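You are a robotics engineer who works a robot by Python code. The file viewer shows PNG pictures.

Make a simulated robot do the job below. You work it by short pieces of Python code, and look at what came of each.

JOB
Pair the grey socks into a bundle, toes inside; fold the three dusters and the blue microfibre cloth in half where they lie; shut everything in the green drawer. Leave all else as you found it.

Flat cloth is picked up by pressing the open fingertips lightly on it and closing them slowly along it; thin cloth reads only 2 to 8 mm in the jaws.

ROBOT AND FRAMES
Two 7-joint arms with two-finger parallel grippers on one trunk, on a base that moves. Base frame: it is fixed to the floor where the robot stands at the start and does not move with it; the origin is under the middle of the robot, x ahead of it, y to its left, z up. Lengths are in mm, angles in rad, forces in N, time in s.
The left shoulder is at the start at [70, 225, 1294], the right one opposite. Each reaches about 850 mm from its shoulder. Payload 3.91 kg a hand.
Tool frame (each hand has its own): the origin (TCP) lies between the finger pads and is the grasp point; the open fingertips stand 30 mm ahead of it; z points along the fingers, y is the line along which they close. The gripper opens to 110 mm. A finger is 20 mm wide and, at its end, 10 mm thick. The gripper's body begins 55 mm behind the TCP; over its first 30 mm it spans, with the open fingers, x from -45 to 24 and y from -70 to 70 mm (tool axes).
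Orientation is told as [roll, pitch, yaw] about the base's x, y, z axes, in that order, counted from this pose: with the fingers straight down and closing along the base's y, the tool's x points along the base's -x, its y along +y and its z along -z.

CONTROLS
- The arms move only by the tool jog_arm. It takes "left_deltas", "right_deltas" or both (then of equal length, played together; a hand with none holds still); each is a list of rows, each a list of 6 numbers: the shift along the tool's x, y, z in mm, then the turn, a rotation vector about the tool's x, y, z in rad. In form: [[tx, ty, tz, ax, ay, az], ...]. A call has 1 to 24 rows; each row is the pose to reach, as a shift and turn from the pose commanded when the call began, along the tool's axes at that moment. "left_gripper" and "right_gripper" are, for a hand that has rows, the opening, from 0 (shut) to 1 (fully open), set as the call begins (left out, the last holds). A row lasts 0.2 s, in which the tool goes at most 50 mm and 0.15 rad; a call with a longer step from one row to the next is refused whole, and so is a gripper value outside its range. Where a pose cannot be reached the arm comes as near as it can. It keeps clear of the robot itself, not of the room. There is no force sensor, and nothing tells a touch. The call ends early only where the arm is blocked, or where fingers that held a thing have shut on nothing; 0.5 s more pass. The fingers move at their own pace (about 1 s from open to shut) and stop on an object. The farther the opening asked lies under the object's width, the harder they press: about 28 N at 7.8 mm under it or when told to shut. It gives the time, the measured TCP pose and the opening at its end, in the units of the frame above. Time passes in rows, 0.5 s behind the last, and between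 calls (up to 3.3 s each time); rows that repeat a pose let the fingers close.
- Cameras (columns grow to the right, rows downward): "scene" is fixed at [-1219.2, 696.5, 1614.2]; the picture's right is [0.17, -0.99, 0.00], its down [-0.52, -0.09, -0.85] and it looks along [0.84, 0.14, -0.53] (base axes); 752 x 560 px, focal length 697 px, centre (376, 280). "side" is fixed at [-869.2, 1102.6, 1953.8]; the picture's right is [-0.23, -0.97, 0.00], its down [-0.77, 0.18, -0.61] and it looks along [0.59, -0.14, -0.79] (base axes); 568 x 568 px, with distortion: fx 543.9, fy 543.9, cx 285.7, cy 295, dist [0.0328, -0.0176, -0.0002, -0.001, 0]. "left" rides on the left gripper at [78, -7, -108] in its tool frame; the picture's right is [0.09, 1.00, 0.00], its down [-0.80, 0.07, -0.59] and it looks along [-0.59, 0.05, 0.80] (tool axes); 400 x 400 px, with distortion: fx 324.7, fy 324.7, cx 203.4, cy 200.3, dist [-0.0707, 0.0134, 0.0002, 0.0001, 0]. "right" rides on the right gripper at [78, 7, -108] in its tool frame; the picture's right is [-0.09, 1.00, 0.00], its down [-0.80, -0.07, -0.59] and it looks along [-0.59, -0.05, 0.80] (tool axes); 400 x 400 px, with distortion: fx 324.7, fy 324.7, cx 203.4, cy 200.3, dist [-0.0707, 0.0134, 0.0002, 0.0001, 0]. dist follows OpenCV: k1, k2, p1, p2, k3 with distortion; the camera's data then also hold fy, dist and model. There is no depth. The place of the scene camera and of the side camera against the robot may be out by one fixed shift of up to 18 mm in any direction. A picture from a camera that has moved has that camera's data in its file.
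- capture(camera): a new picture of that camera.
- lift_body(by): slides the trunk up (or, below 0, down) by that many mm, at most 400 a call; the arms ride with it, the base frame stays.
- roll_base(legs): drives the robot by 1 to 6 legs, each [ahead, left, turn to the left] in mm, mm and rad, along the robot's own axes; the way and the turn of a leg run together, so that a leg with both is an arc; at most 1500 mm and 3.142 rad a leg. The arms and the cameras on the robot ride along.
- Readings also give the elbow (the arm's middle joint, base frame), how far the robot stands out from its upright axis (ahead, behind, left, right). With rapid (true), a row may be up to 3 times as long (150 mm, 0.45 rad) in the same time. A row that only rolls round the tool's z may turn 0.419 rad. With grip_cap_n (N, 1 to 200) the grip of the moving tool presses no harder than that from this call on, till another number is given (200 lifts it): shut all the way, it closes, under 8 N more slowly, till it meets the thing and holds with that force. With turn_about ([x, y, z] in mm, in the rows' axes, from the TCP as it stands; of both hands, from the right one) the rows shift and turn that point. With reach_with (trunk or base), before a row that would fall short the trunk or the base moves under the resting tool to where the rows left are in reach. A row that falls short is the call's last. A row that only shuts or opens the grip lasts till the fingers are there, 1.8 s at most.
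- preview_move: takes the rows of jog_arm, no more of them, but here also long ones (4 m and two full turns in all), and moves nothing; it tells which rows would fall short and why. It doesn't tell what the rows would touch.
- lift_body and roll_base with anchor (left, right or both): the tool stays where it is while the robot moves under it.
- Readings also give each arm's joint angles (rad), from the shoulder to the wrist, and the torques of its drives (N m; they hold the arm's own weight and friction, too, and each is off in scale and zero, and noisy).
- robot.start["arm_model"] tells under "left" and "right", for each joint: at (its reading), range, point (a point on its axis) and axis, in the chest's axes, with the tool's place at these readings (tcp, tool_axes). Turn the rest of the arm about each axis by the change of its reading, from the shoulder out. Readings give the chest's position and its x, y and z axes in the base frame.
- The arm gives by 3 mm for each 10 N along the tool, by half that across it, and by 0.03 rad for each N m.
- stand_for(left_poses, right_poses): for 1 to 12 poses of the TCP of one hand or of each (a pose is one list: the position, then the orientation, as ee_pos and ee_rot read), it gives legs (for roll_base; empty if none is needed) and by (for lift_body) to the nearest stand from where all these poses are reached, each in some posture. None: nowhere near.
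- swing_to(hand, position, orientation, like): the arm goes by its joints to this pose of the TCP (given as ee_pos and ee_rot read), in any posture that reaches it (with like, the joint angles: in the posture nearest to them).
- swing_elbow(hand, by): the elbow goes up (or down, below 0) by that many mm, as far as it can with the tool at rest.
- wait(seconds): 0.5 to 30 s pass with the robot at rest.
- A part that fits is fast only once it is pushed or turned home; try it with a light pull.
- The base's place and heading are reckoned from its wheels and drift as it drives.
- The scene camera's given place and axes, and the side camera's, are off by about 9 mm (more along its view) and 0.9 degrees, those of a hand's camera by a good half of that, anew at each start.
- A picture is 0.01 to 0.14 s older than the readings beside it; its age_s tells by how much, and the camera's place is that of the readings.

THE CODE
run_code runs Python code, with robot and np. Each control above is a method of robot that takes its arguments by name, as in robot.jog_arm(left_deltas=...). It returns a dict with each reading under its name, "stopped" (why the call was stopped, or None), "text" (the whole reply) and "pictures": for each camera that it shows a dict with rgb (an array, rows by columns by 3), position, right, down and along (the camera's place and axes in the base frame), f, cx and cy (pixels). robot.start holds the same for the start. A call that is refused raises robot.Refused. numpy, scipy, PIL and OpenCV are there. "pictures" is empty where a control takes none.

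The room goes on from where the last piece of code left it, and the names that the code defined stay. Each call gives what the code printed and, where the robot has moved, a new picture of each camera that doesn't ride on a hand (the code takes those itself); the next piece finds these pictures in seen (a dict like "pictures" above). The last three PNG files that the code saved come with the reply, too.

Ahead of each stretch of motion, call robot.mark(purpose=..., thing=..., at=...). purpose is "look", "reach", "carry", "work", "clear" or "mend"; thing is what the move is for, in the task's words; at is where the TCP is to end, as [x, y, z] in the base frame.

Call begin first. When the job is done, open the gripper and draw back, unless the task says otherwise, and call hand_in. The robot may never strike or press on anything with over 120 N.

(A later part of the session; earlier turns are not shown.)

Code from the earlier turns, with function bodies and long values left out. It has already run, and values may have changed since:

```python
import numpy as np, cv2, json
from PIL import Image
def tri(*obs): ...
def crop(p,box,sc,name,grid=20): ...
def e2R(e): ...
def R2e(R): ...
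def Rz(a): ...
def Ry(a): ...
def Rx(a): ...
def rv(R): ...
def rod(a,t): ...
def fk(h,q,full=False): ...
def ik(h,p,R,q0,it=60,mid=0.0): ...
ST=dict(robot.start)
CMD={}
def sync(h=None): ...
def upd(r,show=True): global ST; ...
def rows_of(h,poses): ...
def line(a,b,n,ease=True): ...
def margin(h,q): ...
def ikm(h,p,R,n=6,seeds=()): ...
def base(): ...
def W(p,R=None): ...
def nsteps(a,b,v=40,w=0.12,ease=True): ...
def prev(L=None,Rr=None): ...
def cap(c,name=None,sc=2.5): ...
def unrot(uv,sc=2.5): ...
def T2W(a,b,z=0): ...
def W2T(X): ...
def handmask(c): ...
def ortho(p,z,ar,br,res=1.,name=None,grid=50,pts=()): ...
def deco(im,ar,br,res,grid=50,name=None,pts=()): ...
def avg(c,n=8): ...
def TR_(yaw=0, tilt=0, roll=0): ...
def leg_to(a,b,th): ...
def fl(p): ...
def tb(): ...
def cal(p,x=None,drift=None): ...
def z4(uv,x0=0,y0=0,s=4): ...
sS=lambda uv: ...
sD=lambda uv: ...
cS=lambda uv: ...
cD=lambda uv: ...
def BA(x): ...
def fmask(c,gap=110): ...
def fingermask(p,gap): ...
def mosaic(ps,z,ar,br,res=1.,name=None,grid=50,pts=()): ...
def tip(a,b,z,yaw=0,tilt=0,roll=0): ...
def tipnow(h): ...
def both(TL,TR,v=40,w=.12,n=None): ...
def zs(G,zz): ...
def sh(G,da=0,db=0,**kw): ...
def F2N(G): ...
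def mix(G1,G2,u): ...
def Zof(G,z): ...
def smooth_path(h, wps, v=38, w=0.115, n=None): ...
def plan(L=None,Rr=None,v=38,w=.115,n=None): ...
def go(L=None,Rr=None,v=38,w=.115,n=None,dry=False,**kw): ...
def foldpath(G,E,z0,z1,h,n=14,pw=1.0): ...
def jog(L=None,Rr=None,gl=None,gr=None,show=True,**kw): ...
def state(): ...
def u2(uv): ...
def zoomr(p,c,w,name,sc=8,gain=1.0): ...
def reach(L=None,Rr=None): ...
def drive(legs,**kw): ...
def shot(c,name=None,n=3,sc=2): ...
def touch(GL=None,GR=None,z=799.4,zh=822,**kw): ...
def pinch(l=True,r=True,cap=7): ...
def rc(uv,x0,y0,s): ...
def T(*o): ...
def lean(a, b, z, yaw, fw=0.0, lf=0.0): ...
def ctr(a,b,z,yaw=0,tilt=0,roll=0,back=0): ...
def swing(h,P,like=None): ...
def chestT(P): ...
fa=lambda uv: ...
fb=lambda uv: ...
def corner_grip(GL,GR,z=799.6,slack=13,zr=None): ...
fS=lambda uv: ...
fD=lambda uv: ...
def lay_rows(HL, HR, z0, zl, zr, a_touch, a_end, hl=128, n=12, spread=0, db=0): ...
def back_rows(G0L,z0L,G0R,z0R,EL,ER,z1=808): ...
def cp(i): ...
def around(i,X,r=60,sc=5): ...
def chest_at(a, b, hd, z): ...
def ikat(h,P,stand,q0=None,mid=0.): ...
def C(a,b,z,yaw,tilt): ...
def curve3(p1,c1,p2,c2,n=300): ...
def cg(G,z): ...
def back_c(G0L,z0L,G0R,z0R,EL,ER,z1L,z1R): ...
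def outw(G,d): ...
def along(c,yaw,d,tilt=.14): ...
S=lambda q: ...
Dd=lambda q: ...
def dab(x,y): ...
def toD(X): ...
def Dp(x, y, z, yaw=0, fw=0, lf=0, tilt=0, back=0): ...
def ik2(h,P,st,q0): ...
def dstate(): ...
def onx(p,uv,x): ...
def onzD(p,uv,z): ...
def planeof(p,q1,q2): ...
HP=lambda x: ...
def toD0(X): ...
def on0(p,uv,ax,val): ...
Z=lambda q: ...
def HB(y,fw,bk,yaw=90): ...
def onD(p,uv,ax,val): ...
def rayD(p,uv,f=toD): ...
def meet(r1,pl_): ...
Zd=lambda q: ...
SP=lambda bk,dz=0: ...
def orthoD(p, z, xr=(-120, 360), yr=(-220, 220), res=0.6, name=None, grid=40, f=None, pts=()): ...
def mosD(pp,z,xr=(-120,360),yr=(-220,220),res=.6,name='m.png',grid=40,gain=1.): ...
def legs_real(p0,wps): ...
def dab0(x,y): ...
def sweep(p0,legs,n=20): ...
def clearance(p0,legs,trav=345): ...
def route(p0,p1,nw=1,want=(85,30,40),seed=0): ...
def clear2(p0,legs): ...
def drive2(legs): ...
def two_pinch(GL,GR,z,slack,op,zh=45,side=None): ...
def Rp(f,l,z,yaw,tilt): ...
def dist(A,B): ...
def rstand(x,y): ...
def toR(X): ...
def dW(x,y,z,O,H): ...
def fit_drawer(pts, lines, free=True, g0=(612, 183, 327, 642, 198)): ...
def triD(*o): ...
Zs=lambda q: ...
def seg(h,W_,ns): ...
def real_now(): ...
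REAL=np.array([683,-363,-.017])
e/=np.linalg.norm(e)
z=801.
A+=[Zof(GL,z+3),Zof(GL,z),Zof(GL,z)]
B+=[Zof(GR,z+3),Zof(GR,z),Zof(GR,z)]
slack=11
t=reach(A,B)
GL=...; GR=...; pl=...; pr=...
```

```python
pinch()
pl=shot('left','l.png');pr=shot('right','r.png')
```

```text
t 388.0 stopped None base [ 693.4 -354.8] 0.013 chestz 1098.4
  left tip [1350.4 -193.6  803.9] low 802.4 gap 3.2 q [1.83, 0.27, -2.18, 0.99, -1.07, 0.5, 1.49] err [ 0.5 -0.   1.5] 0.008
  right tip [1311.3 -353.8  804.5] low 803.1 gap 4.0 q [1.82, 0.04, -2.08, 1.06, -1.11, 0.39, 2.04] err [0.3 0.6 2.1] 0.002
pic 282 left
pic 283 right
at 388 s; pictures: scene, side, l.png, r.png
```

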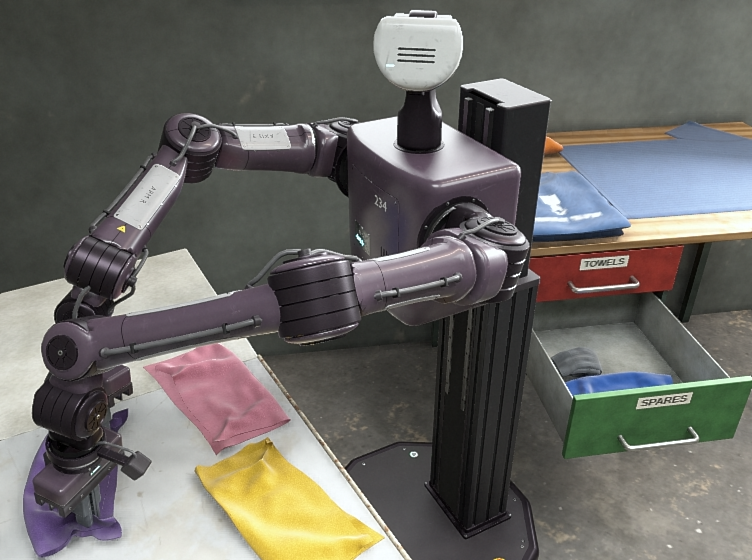

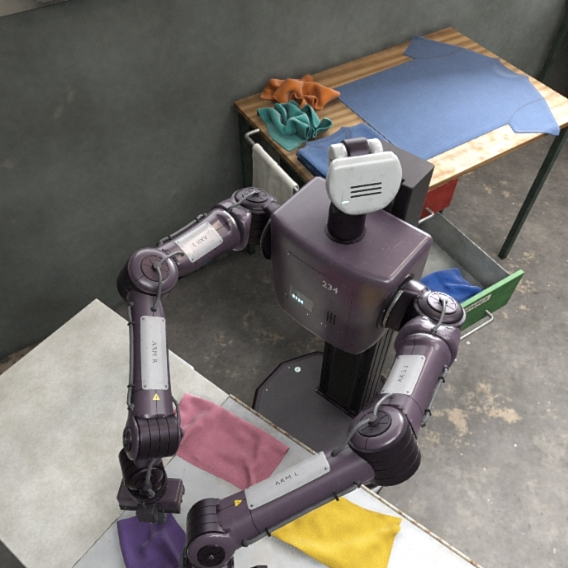

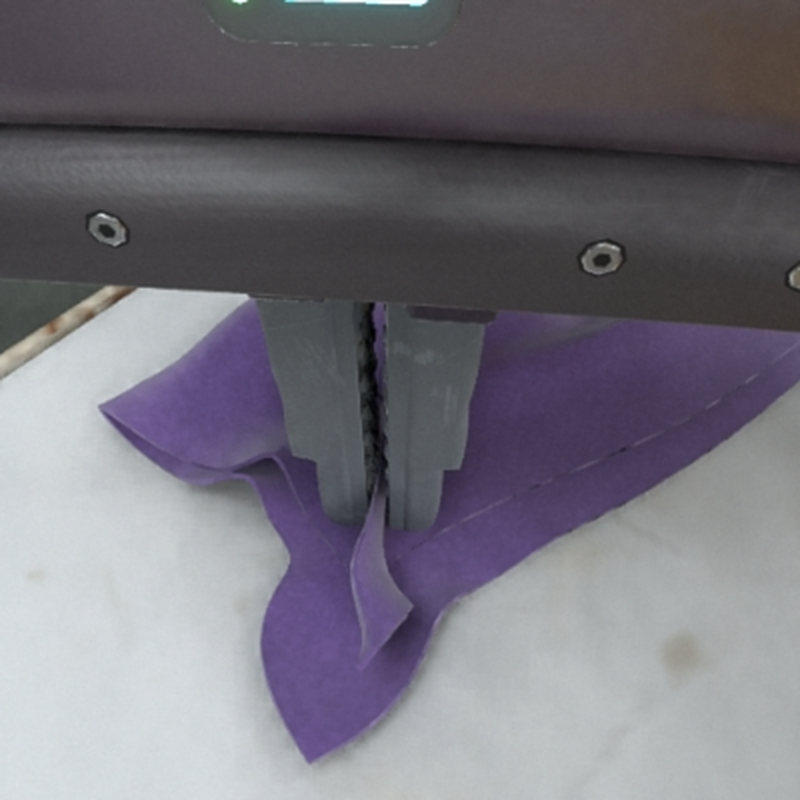

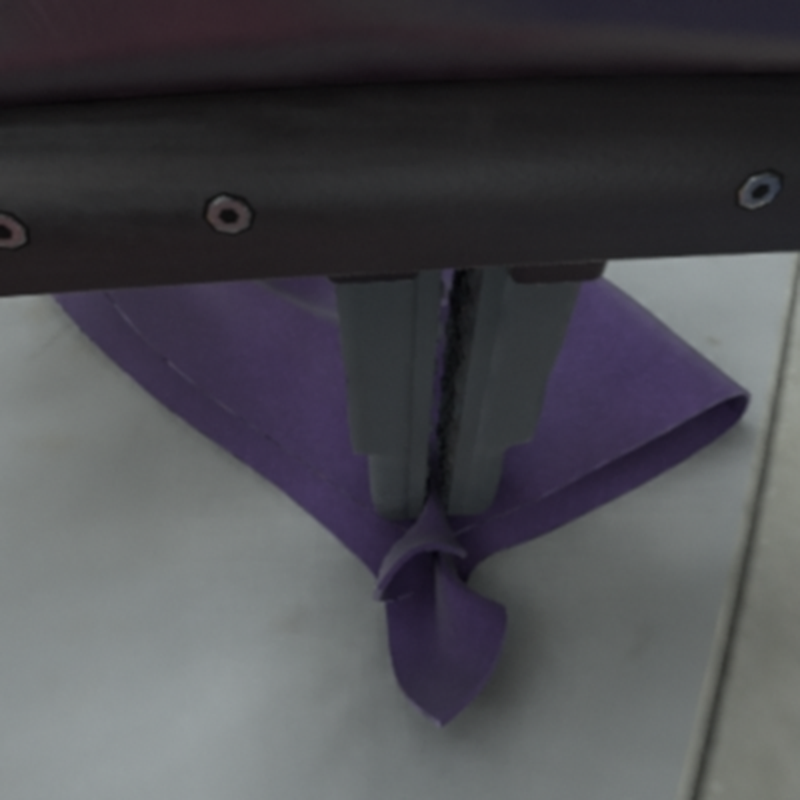

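```python
robot.mark(purpose='carry',thing='folded purple duster',at=[float(v) for v in Rp(450,-85,1000,45,.06)[0]])
A=[Zof(GL,z_) for z_ in(806,818,834,848)];B=[Zof(GR,z_) for z_ in(806,818,834,848)]
print(reach(A,B))
jog(A,B,gl=0,gr=0,grip_cap_n=20)
pl=shot('left','l.png');pr=shot('right','r.png')
```

```text
every row is in reach
t 389.3 stopped None base [ 693.4 -354.8] 0.013 chestz 1099.7
  left tip [1349.7 -192.9  849.9] low 848.5 gap 2.6 q [1.9, 0.28, -2.17, 1.0, -1.15, 0.55, 1.47] err [-0.   0.7  0.5] 0.004
  right tip [1311.1 -353.7  849.6] low 848.2 gap 3.4 q [1.91, 0.04, -2.07, 1.07, -1.16, 0.46, 2.04] err [0.1 0.7 0.2] 0.002
pic 284 left
pic 285 right
at 389 s; pictures: scene, side, l.png, r.png
```

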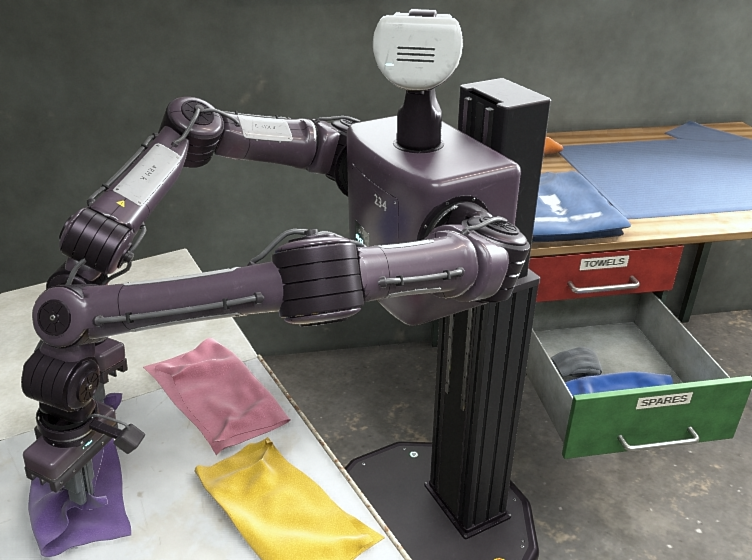

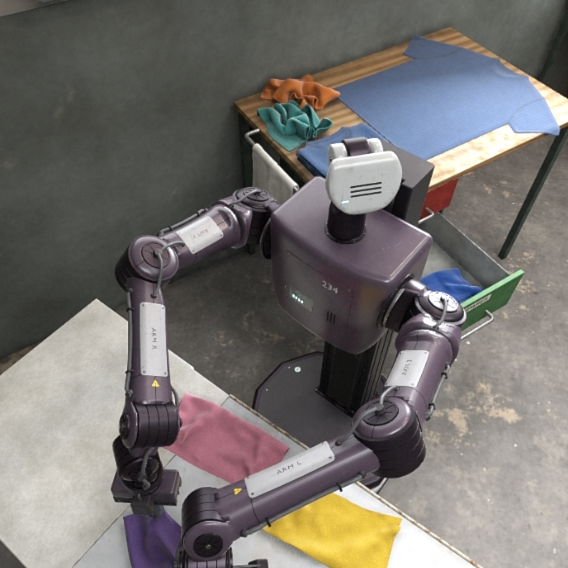

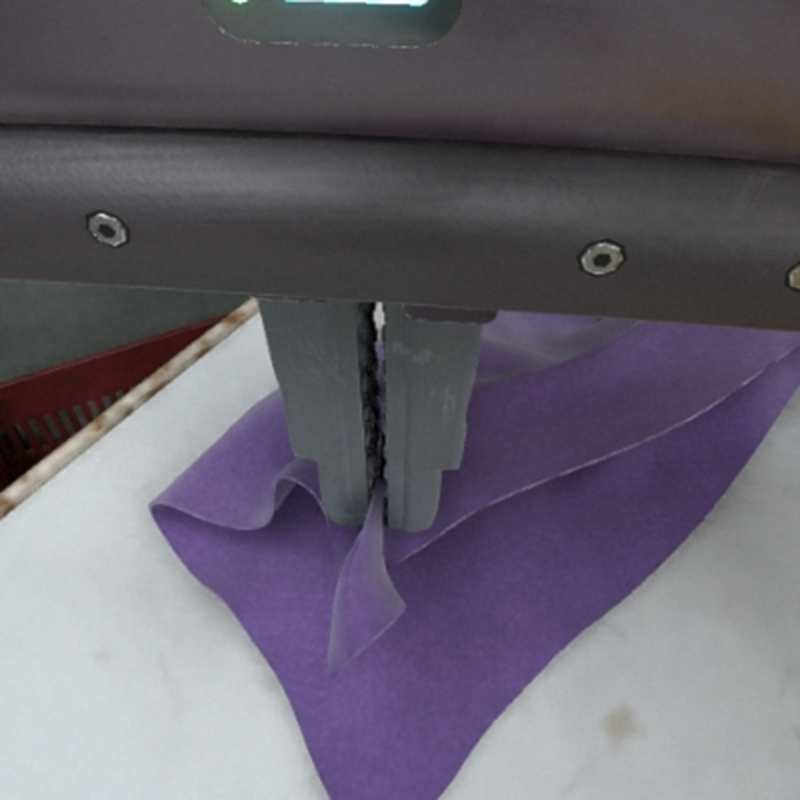

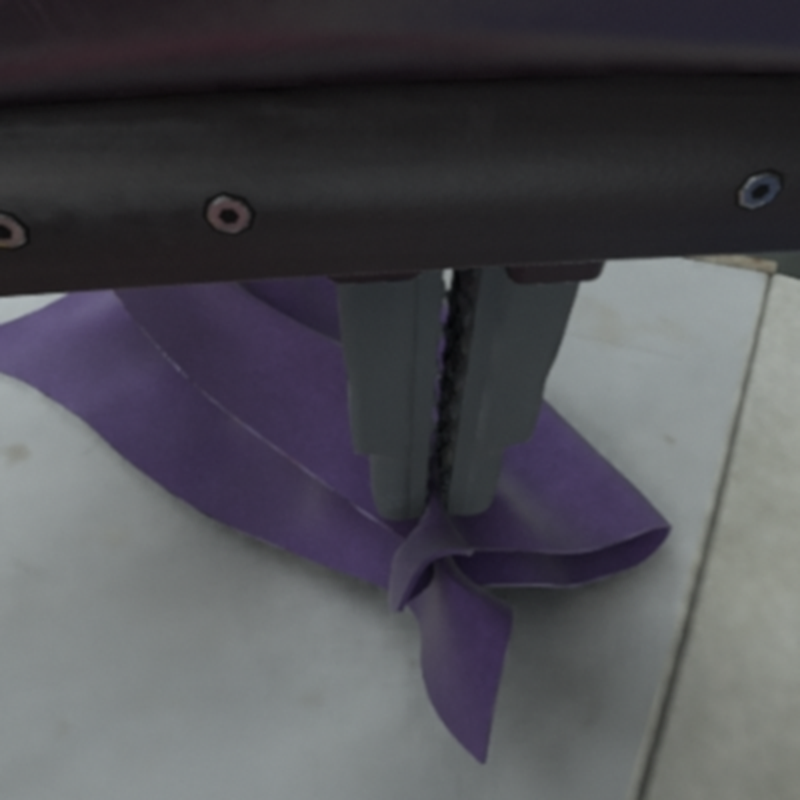

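```python
m=mosaic([pl],801.5,(1260,1470),(-330,-100),.3,'m.png',20)
crop_=Image.fromarray(seen['scene']['rgb'][360:560,0:200]).resize((800,800),Image.LANCZOS);crop_.save('c.png')
print(GL,GR)
```

```text
{'a': np.float64(1343.3033659510013), 'b': np.float64(-186.06048688453774), 'yaw': np.float64(-0.8726646259971648), 'tilt': 0.14} {'a': np.float64(1302.9863534161489), 'b': np.float64(-360.29845893292037), 'yaw': np.float64(0.6283185307179586), 'tilt': 0.14}
at 389 s; pictures: m.png, c.png
```

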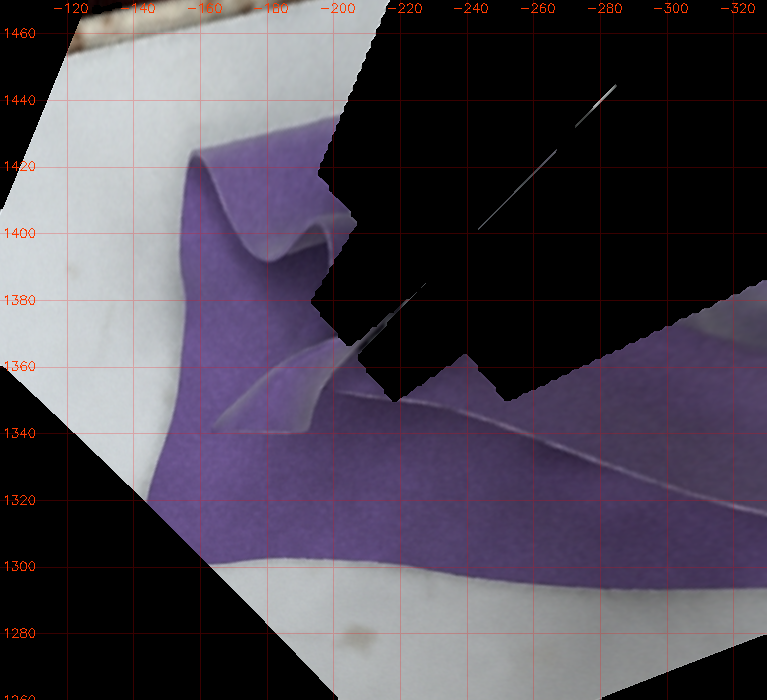

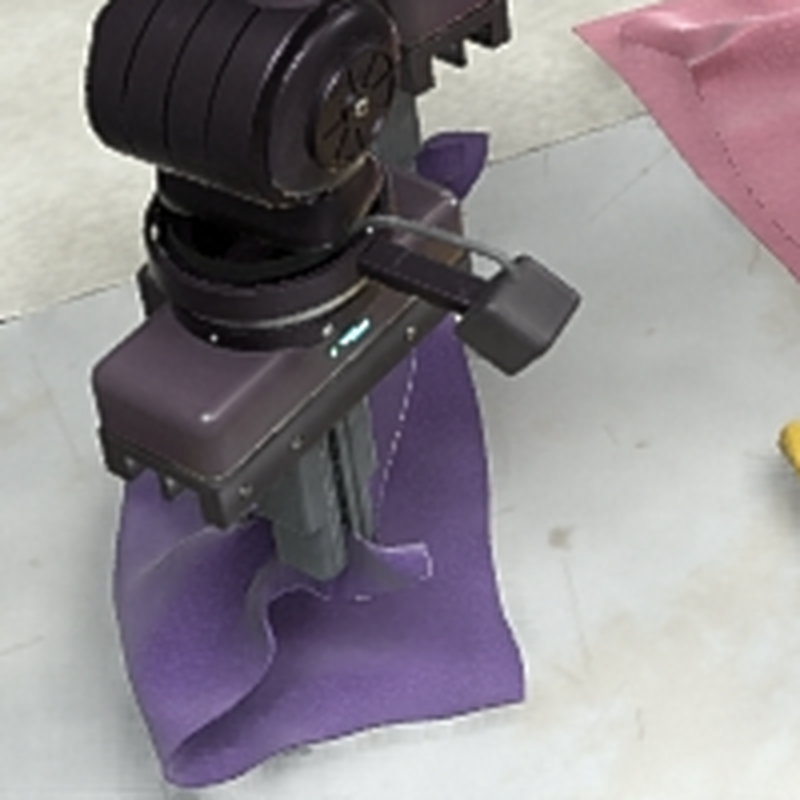

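```python
GL2=sh(GL,-10,1)
robot.mark(purpose='mend',thing='folded purple duster (bottom corner missed by the left hand)',at=[float(v) for v in Zof(GL2,802)[0]])
A=[Zof(mix(GL,GL2,u_),z_) for u_,z_ in((.3,838),(.7,822),(1,811),(1,808))];B=[Zof(GR,z_) for z_ in(838,822,810,806)]
print(reach(A,B))
jog(A,B,show=False)
jog([Zof(GL2,808)],None,gl=56/110,grip_cap_n=200)
pl=shot('left','l.png');pr=shot('right','r.png')
m=mosaic([pl],802,(1260,1470),(-330,-100),.3,'m.png',20)
```

```text
every row is in reach
t 391.5 stopped None base [ 693.4 -354.8] 0.013 chestz 1099.7
  left tip [1340.6 -192.   809.7] low 808.3 gap 56.2 q [1.84, 0.32, -2.14, 1.06, -1.1, 0.47, 1.5] err [0.9 0.7 0.3] 0.004
  right tip [1310.8 -354.2  807.7] low 806.3 gap 3.4 q [1.83, 0.05, -2.08, 1.07, -1.11, 0.39, 2.04] err [-0.2  0.2  0.3] 0.003
pic 286 left
pic 287 right
at 392 s; pictures: scene, side, l.png, r.png, m.png
```

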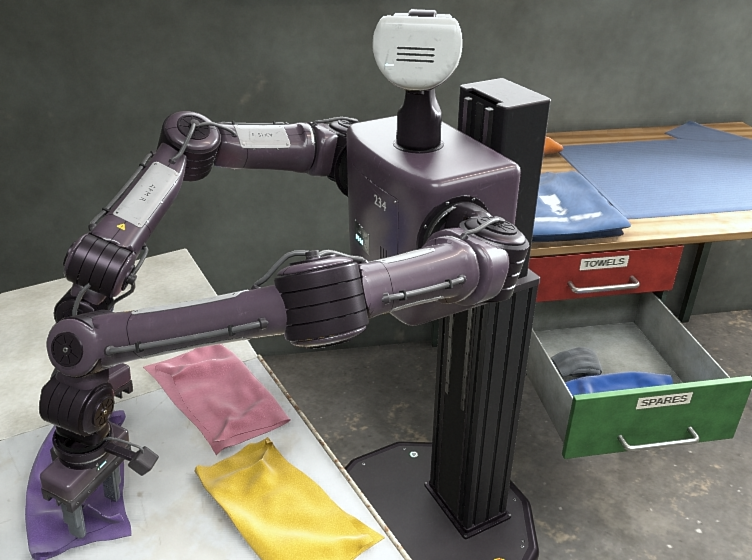

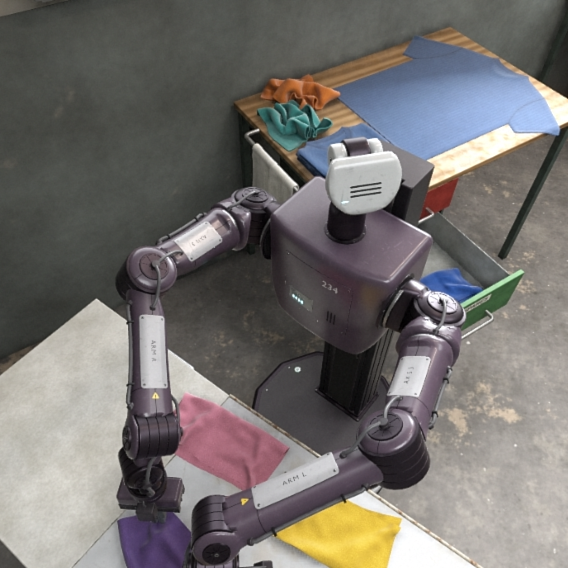

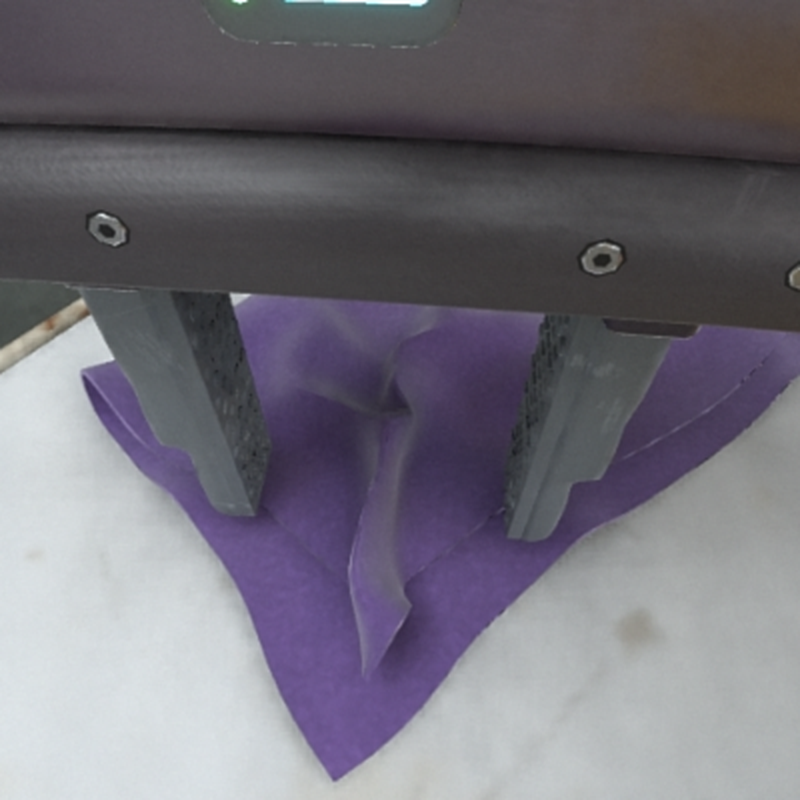

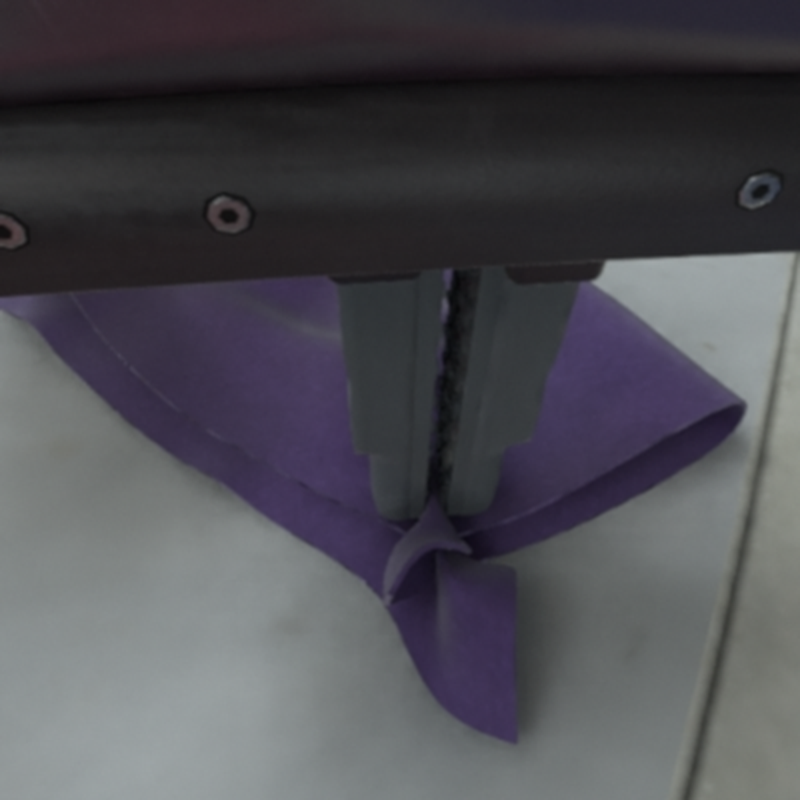

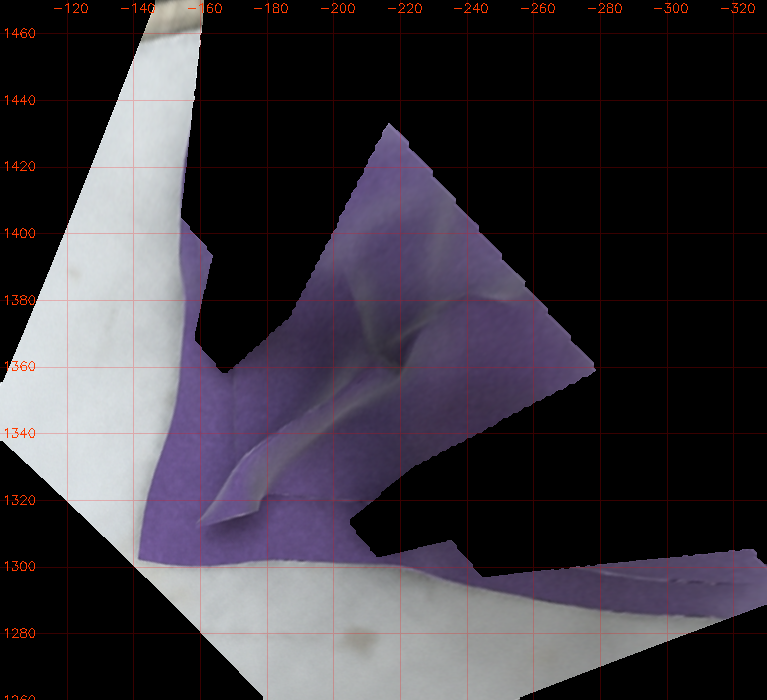

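```python
GL3=sh(GL2,-1,2)
e=np.array([GR['a']-GL3['a'],GR['b']-GL3['b']]);e/=np.linalg.norm(e)
z=799.9
A=[Zof(GL3,803.5),Zof(GL3,z),Zof(GL3,z)]+[Zof(sh(GL3,*(e*13*s_)),z) for s_ in(.35,.75,1)]
print(reach(A))
jog(A,None)
GL=sh(GL3,*(e*13))
pl=shot('left','l0.png')
```

```text
every row is in reach
t 393.2 stopped None base [ 693.5 -354.7] 0.013 chestz 1099.7
  left tip [1337.9 -202.2  803. ] low 801.5 gap 56.2 q [1.82, 0.31, -2.13, 1.07, -1.1, 0.44, 1.52] err [1.3 1.3 1.7] 0.004
  right tip [1311.2 -354.3  807.3] low 805.9 gap 3.4 q [1.82, 0.04, -2.08, 1.06, -1.11, 0.4, 2.04] err [ 0.3  0.1 -0.1] 0.003
pic 288 left
at 393 s; pictures: scene, side, l0.png
```

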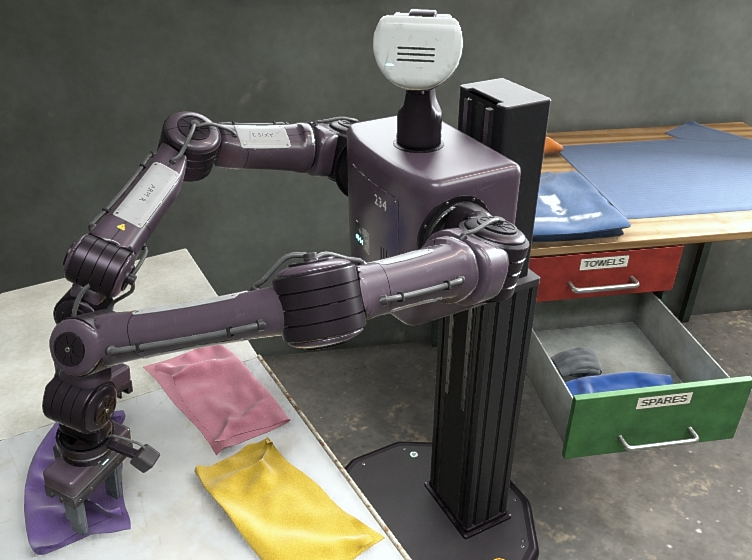

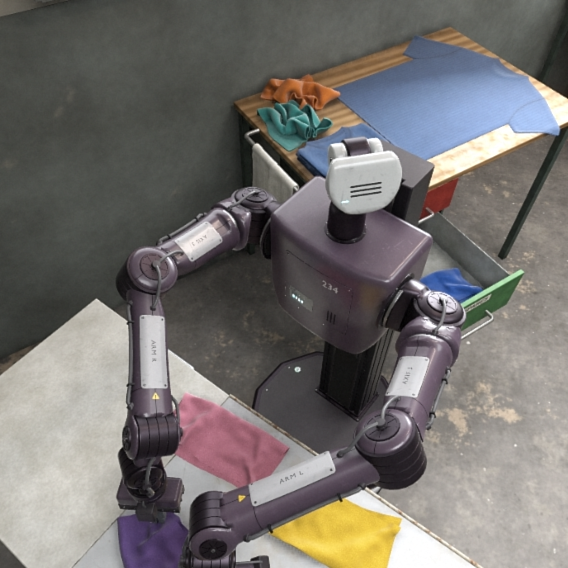

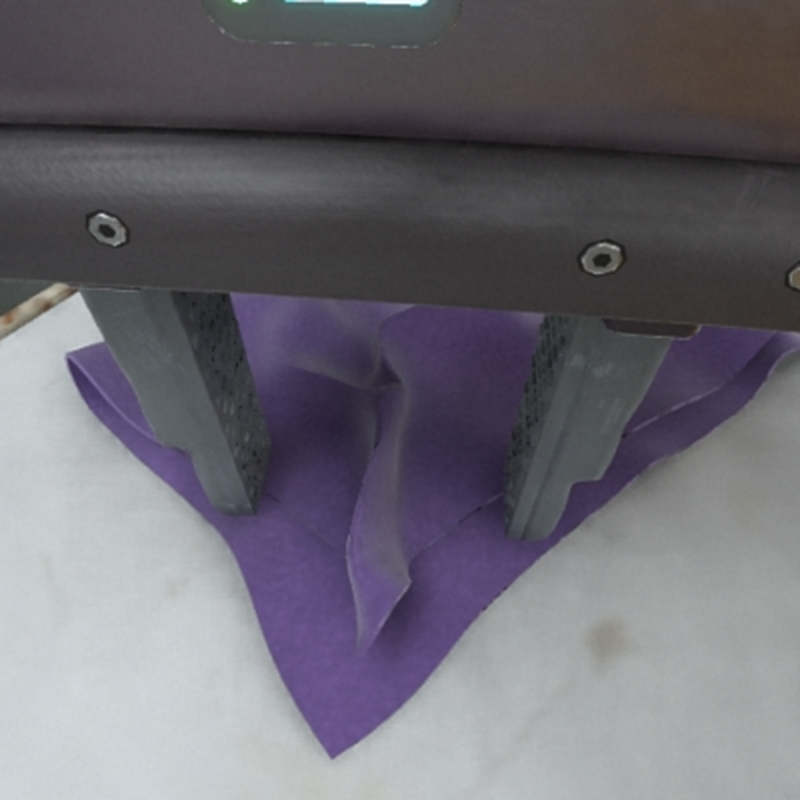

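```python
pinch(True,False)
pl=shot('left','l.png');pr=shot('right','r.png')
```

```text
t 397.5 stopped None base [ 693.4 -354.8] 0.013 chestz 1099.7
  left tip [1337.7 -203.   803. ] low 801.6 gap 3.6 q [1.82, 0.31, -2.12, 1.07, -1.1, 0.44, 1.52] err [1.  0.5 1.7] 0.007
  right tip [1311.3 -354.2  807.5] low 806.1 gap 3.4 q [1.82, 0.04, -2.08, 1.06, -1.11, 0.4, 2.04] err [0.3 0.1 0.1] 0.003
pic 289 left
pic 290 right
at 398 s; pictures: scene, side, l.png, r.png
```

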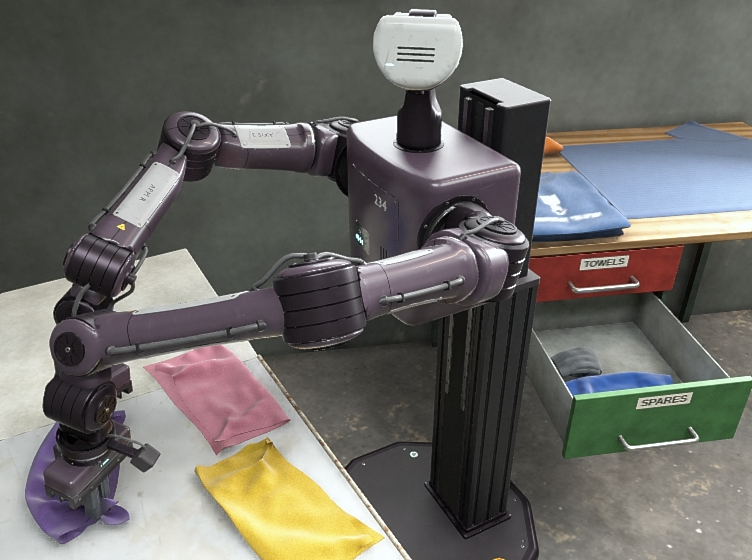

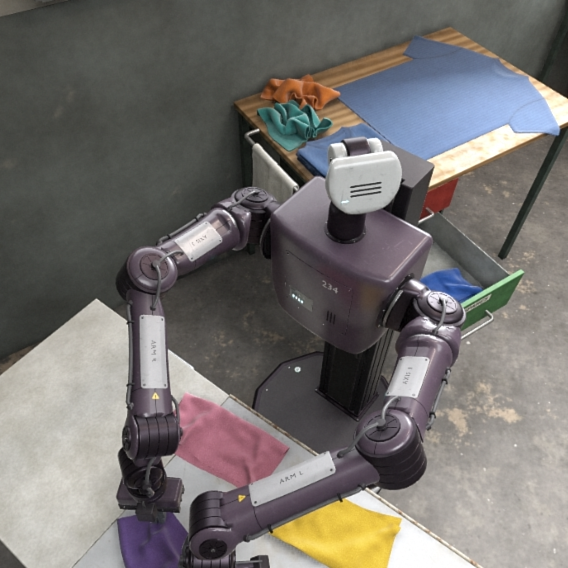

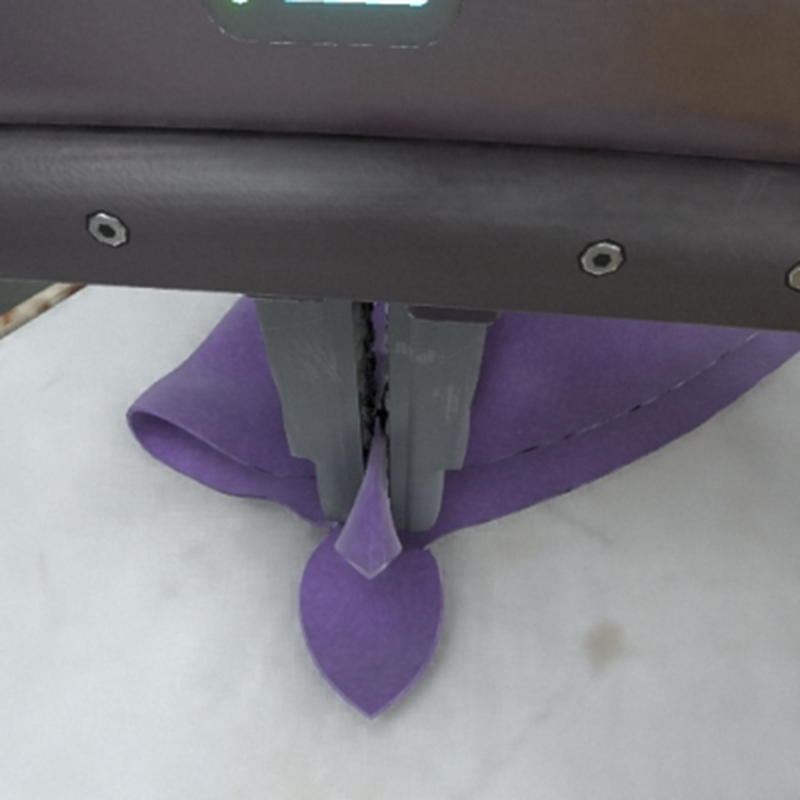

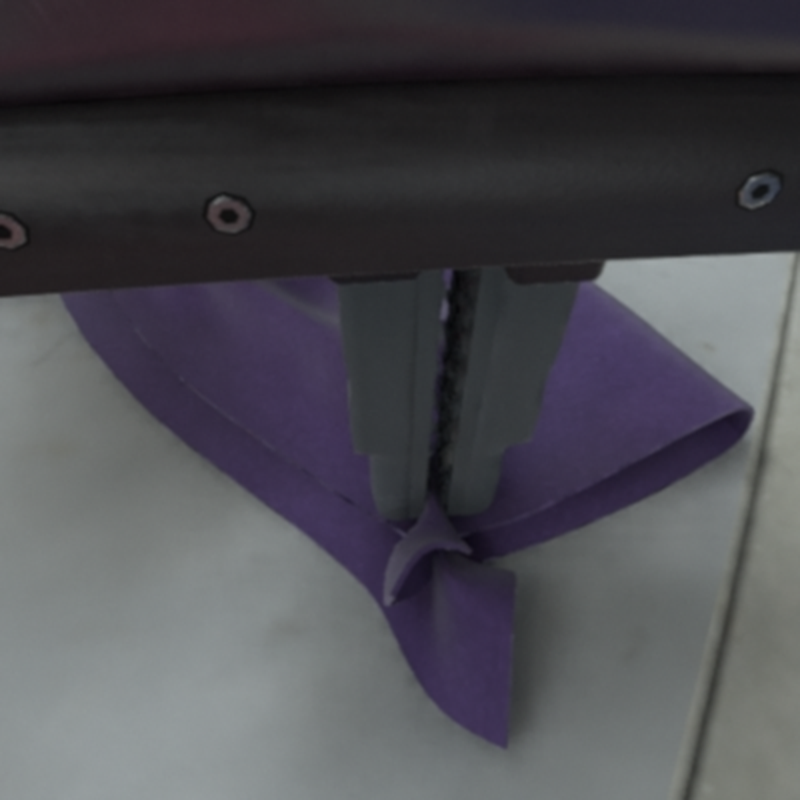

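```python
robot.mark(purpose='carry',thing='folded purple duster',at=[float(v) for v in Rp(450,-78,1000,45,.06)[0]])
A=[Zof(GL,z_) for z_ in(806,820,840,858)];B=[Zof(GR,z_) for z_ in(808,820,840,858)]
print(reach(A,B),dist(A[-1],B[-1]) if False else np.linalg.norm((A[-1][0]+30*A[-1][1][:,2])-(B[-1][0]+30*B[-1][1][:,2])))
jog(A,B,gl=0,gr=0,grip_cap_n=20)
pl=shot('left','l.png');pr=shot('right','r.png')
```

```text
every row is in reach 153.15257547125705
t 398.8 stopped None base [ 693.4 -354.8] 0.013 chestz 1099.6
  left tip [1337.8 -203.2  860.2] low 858.8 gap 3.6 q [1.91, 0.3, -2.1, 1.05, -1.21, 0.51, 1.48] err [1.3 0.3 0.8] 0.005
  right tip [1310.8 -354.5  859.9] low 858.5 gap 3.4 q [1.91, 0.05, -2.04, 1.07, -1.19, 0.45, 2.02] err [-0.1 -0.1  0.5] 0.003
pic 291 left
pic 292 right
at 399 s; pictures: scene, side, l.png, r.png
```

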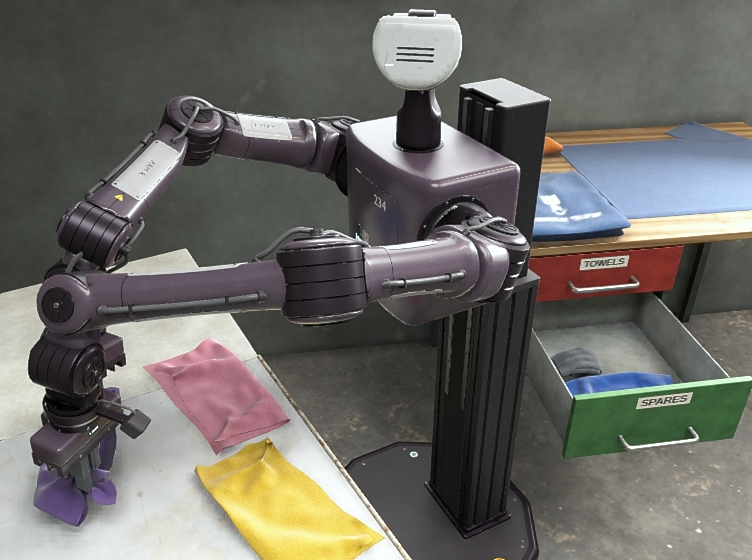

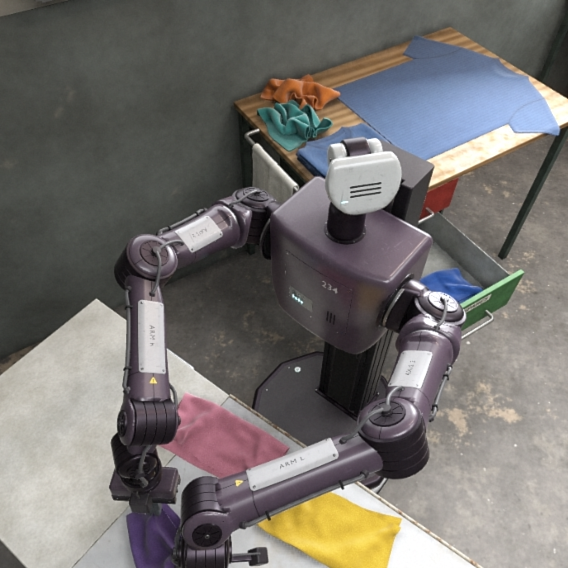

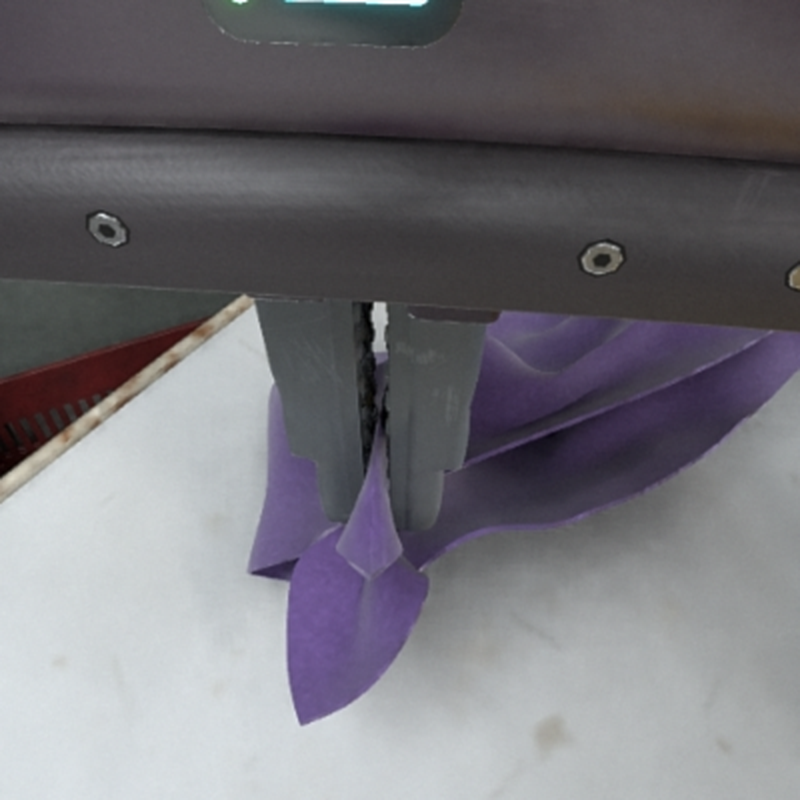

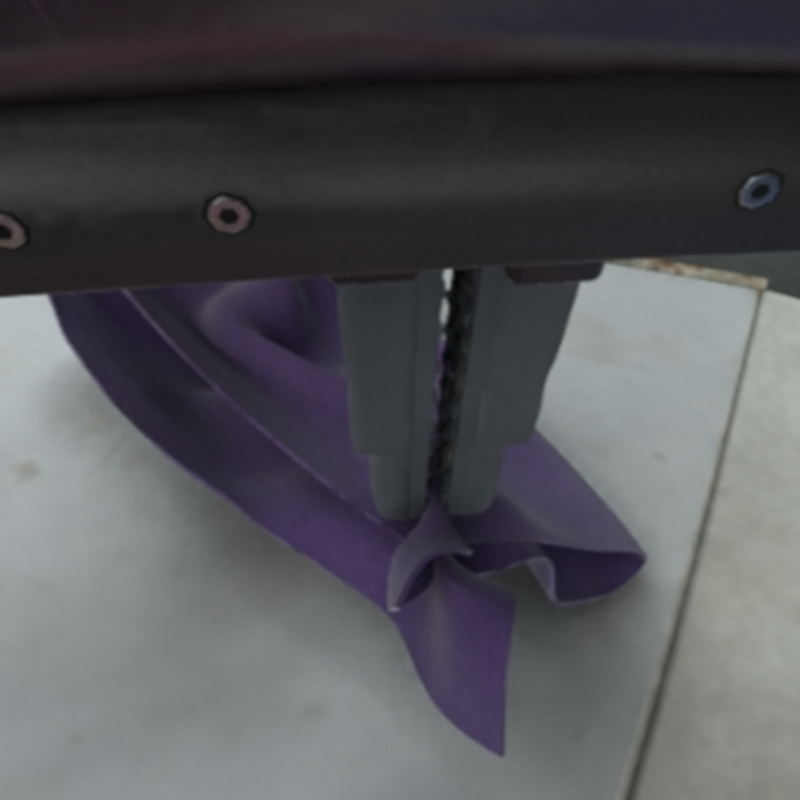

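```python
LC=Rp(450,77,1000,-43,.06);RC=Rp(450,-77,1000,45,.06)
def mixP(P,Q,u_,z=None):
    p=P[0]*(1-u_)+Q[0]*u_;R=Rot.from_rotvec(rv(Q[1]@P[1].T)*u_).as_matrix()@P[1]
    if z is not None: p=p.copy();p[2]=z+30
    return (p,R)
from scipy.spatial.transform import Rotation as Rot
Lw=[mixP(CMD['left'],LC,.08,925),mixP(CMD['left'],LC,.45,985),LC];Rw=[mixP(CMD['right'],RC,.08,925),mixP(CMD['right'],RC,.45,985),RC]
A,B=plan(Lw,Rw,v=34)
print(len(A),reach(A,B),[round(float(np.linalg.norm((a[0]+30*a[1][:,2])-(b[0]+30*b[1][:,2])))) for a,b in zip(A,B)])
print(REAL)
legs=route(REAL,rstand(615,0),1,want=(85,30,40))
```

```text
11 every row is in reach [153, 153, 152, 151, 152, 151, 151, 152, 152, 153, 154]
[ 6.83e+02 -3.63e+02 -1.70e-02]
[[682.57, -362.14, -1.85], [334.78, 113.08, -1.91]] [[-1.09, 0.2, -1.83], [-347.64, -475.45, -0.06]] [ 88.  29. 124.] 10.7
at 399 s; pictures: scene, side
```

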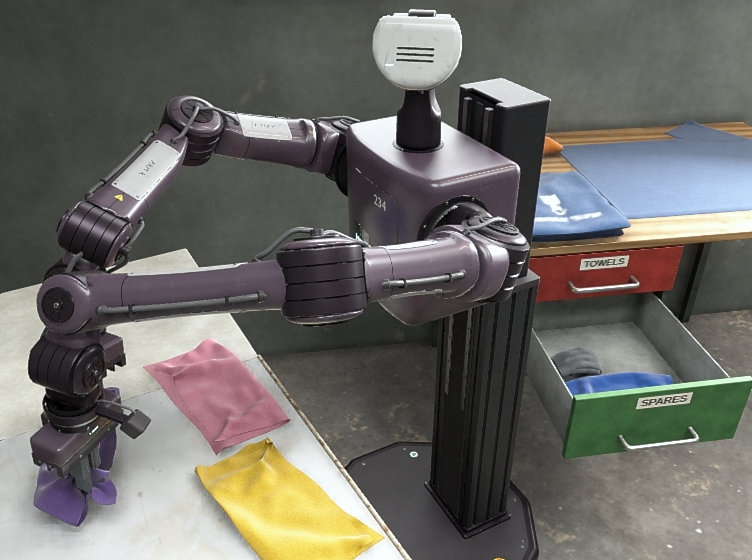

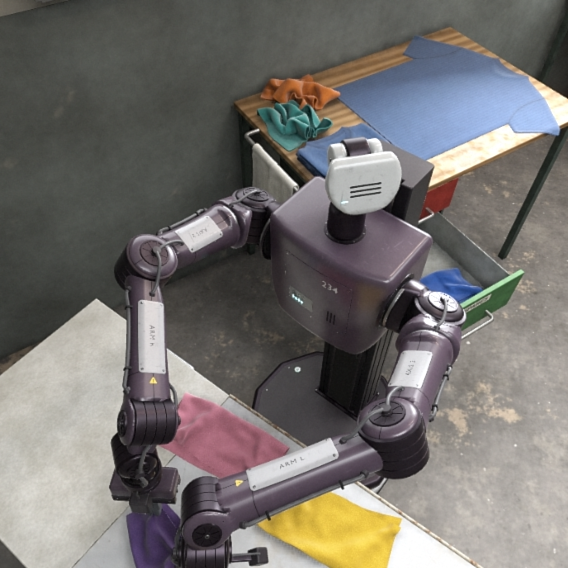

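```python
ps=shot('side','s.png');pc=shot('scene','c.png')
```

```text
pic 293 side
pic 294 scene
at 399 s; pictures: s.png, c.png
```

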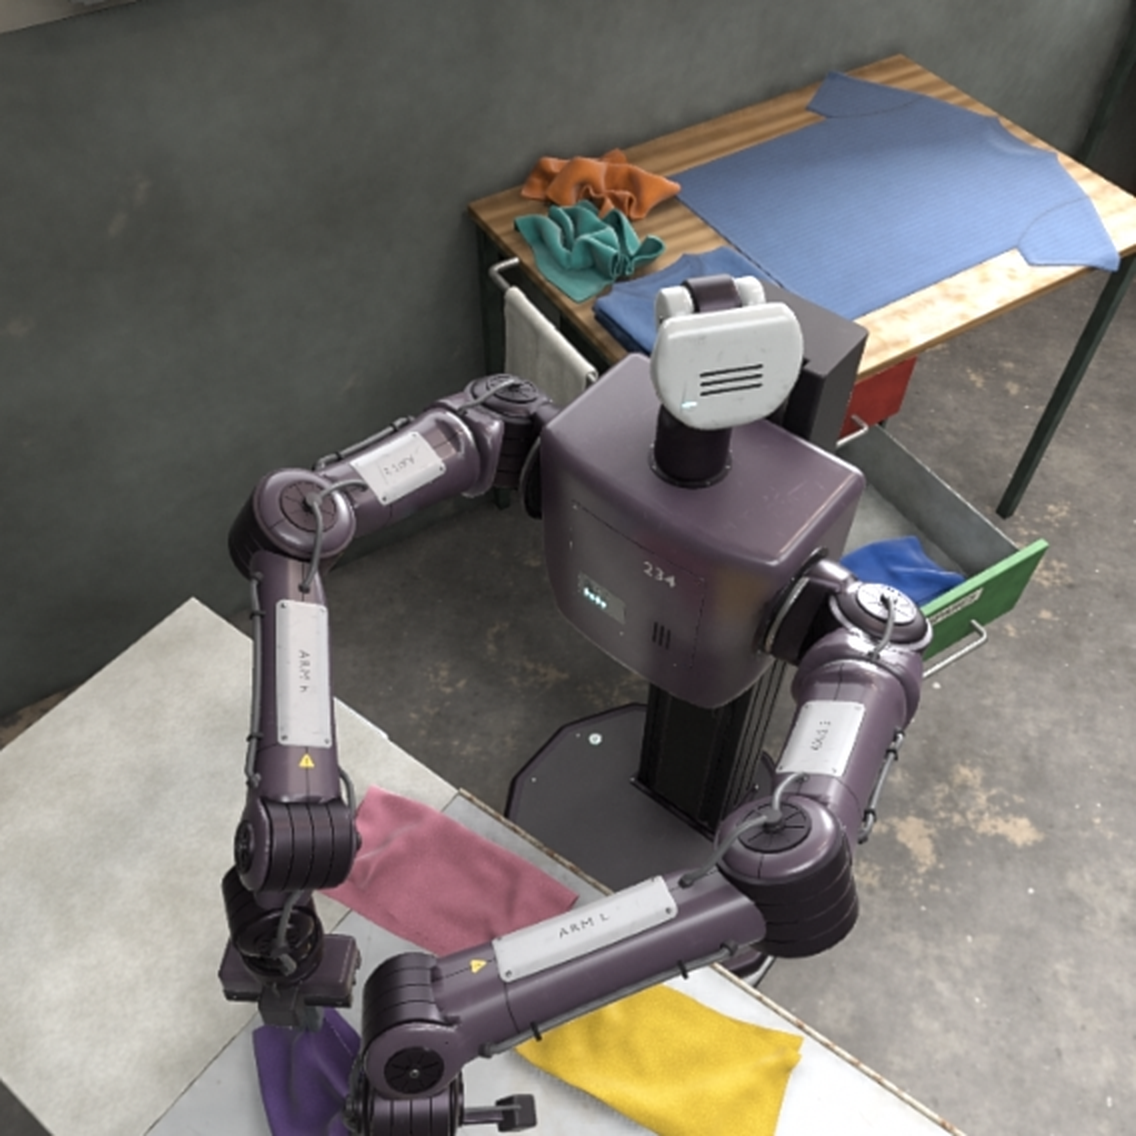

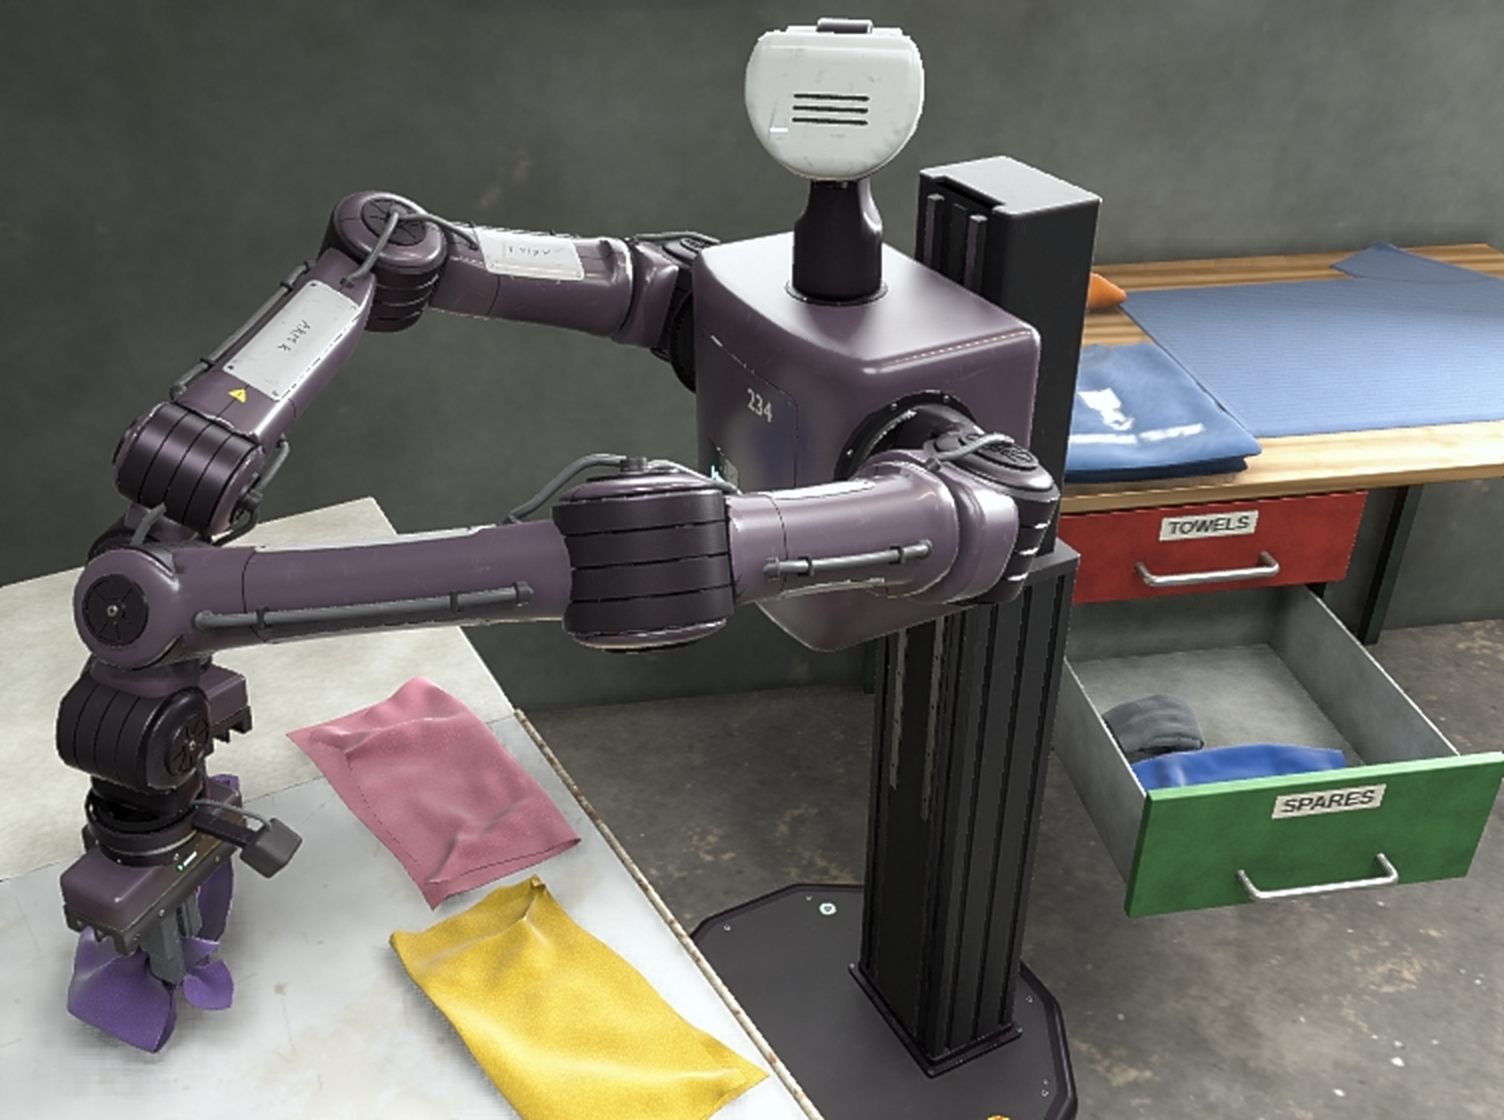

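```python
jog(A,B)
pl=shot('left','l.png');pr=shot('right','r.png')
legs=[[0,0,-1.833],[legs[1][0],legs[1][1],legs[1][2]]]
print(legs, ST['left_finger_gap'],ST['right_finger_gap'])
```

```text
t 401.7 stopped None base [ 693.4 -354.8] 0.013 chestz 1099.3
  left tip [1142.4 -271.7  999.7] low 999.0 gap 3.6 q [2.47, 0.41, -2.04, 1.83, -1.23, 0.73, 2.2] err [ 0.   0.4 -0.3] 0.003
  right tip [1144.2 -426.  1000.3] low 999.6 gap 3.4 q [2.49, 0.41, -2.07, 1.84, -1.21, 0.74, 2.17] err [-0.2 -0.1  0.3] 0.003
pic 295 left
pic 296 right
[[0, 0, -1.833], [-347.63832539991006, -475.44825461021117, -0.06187041877209354]] 3.6 3.4
at 402 s; pictures: scene, side, l.png, r.png
```

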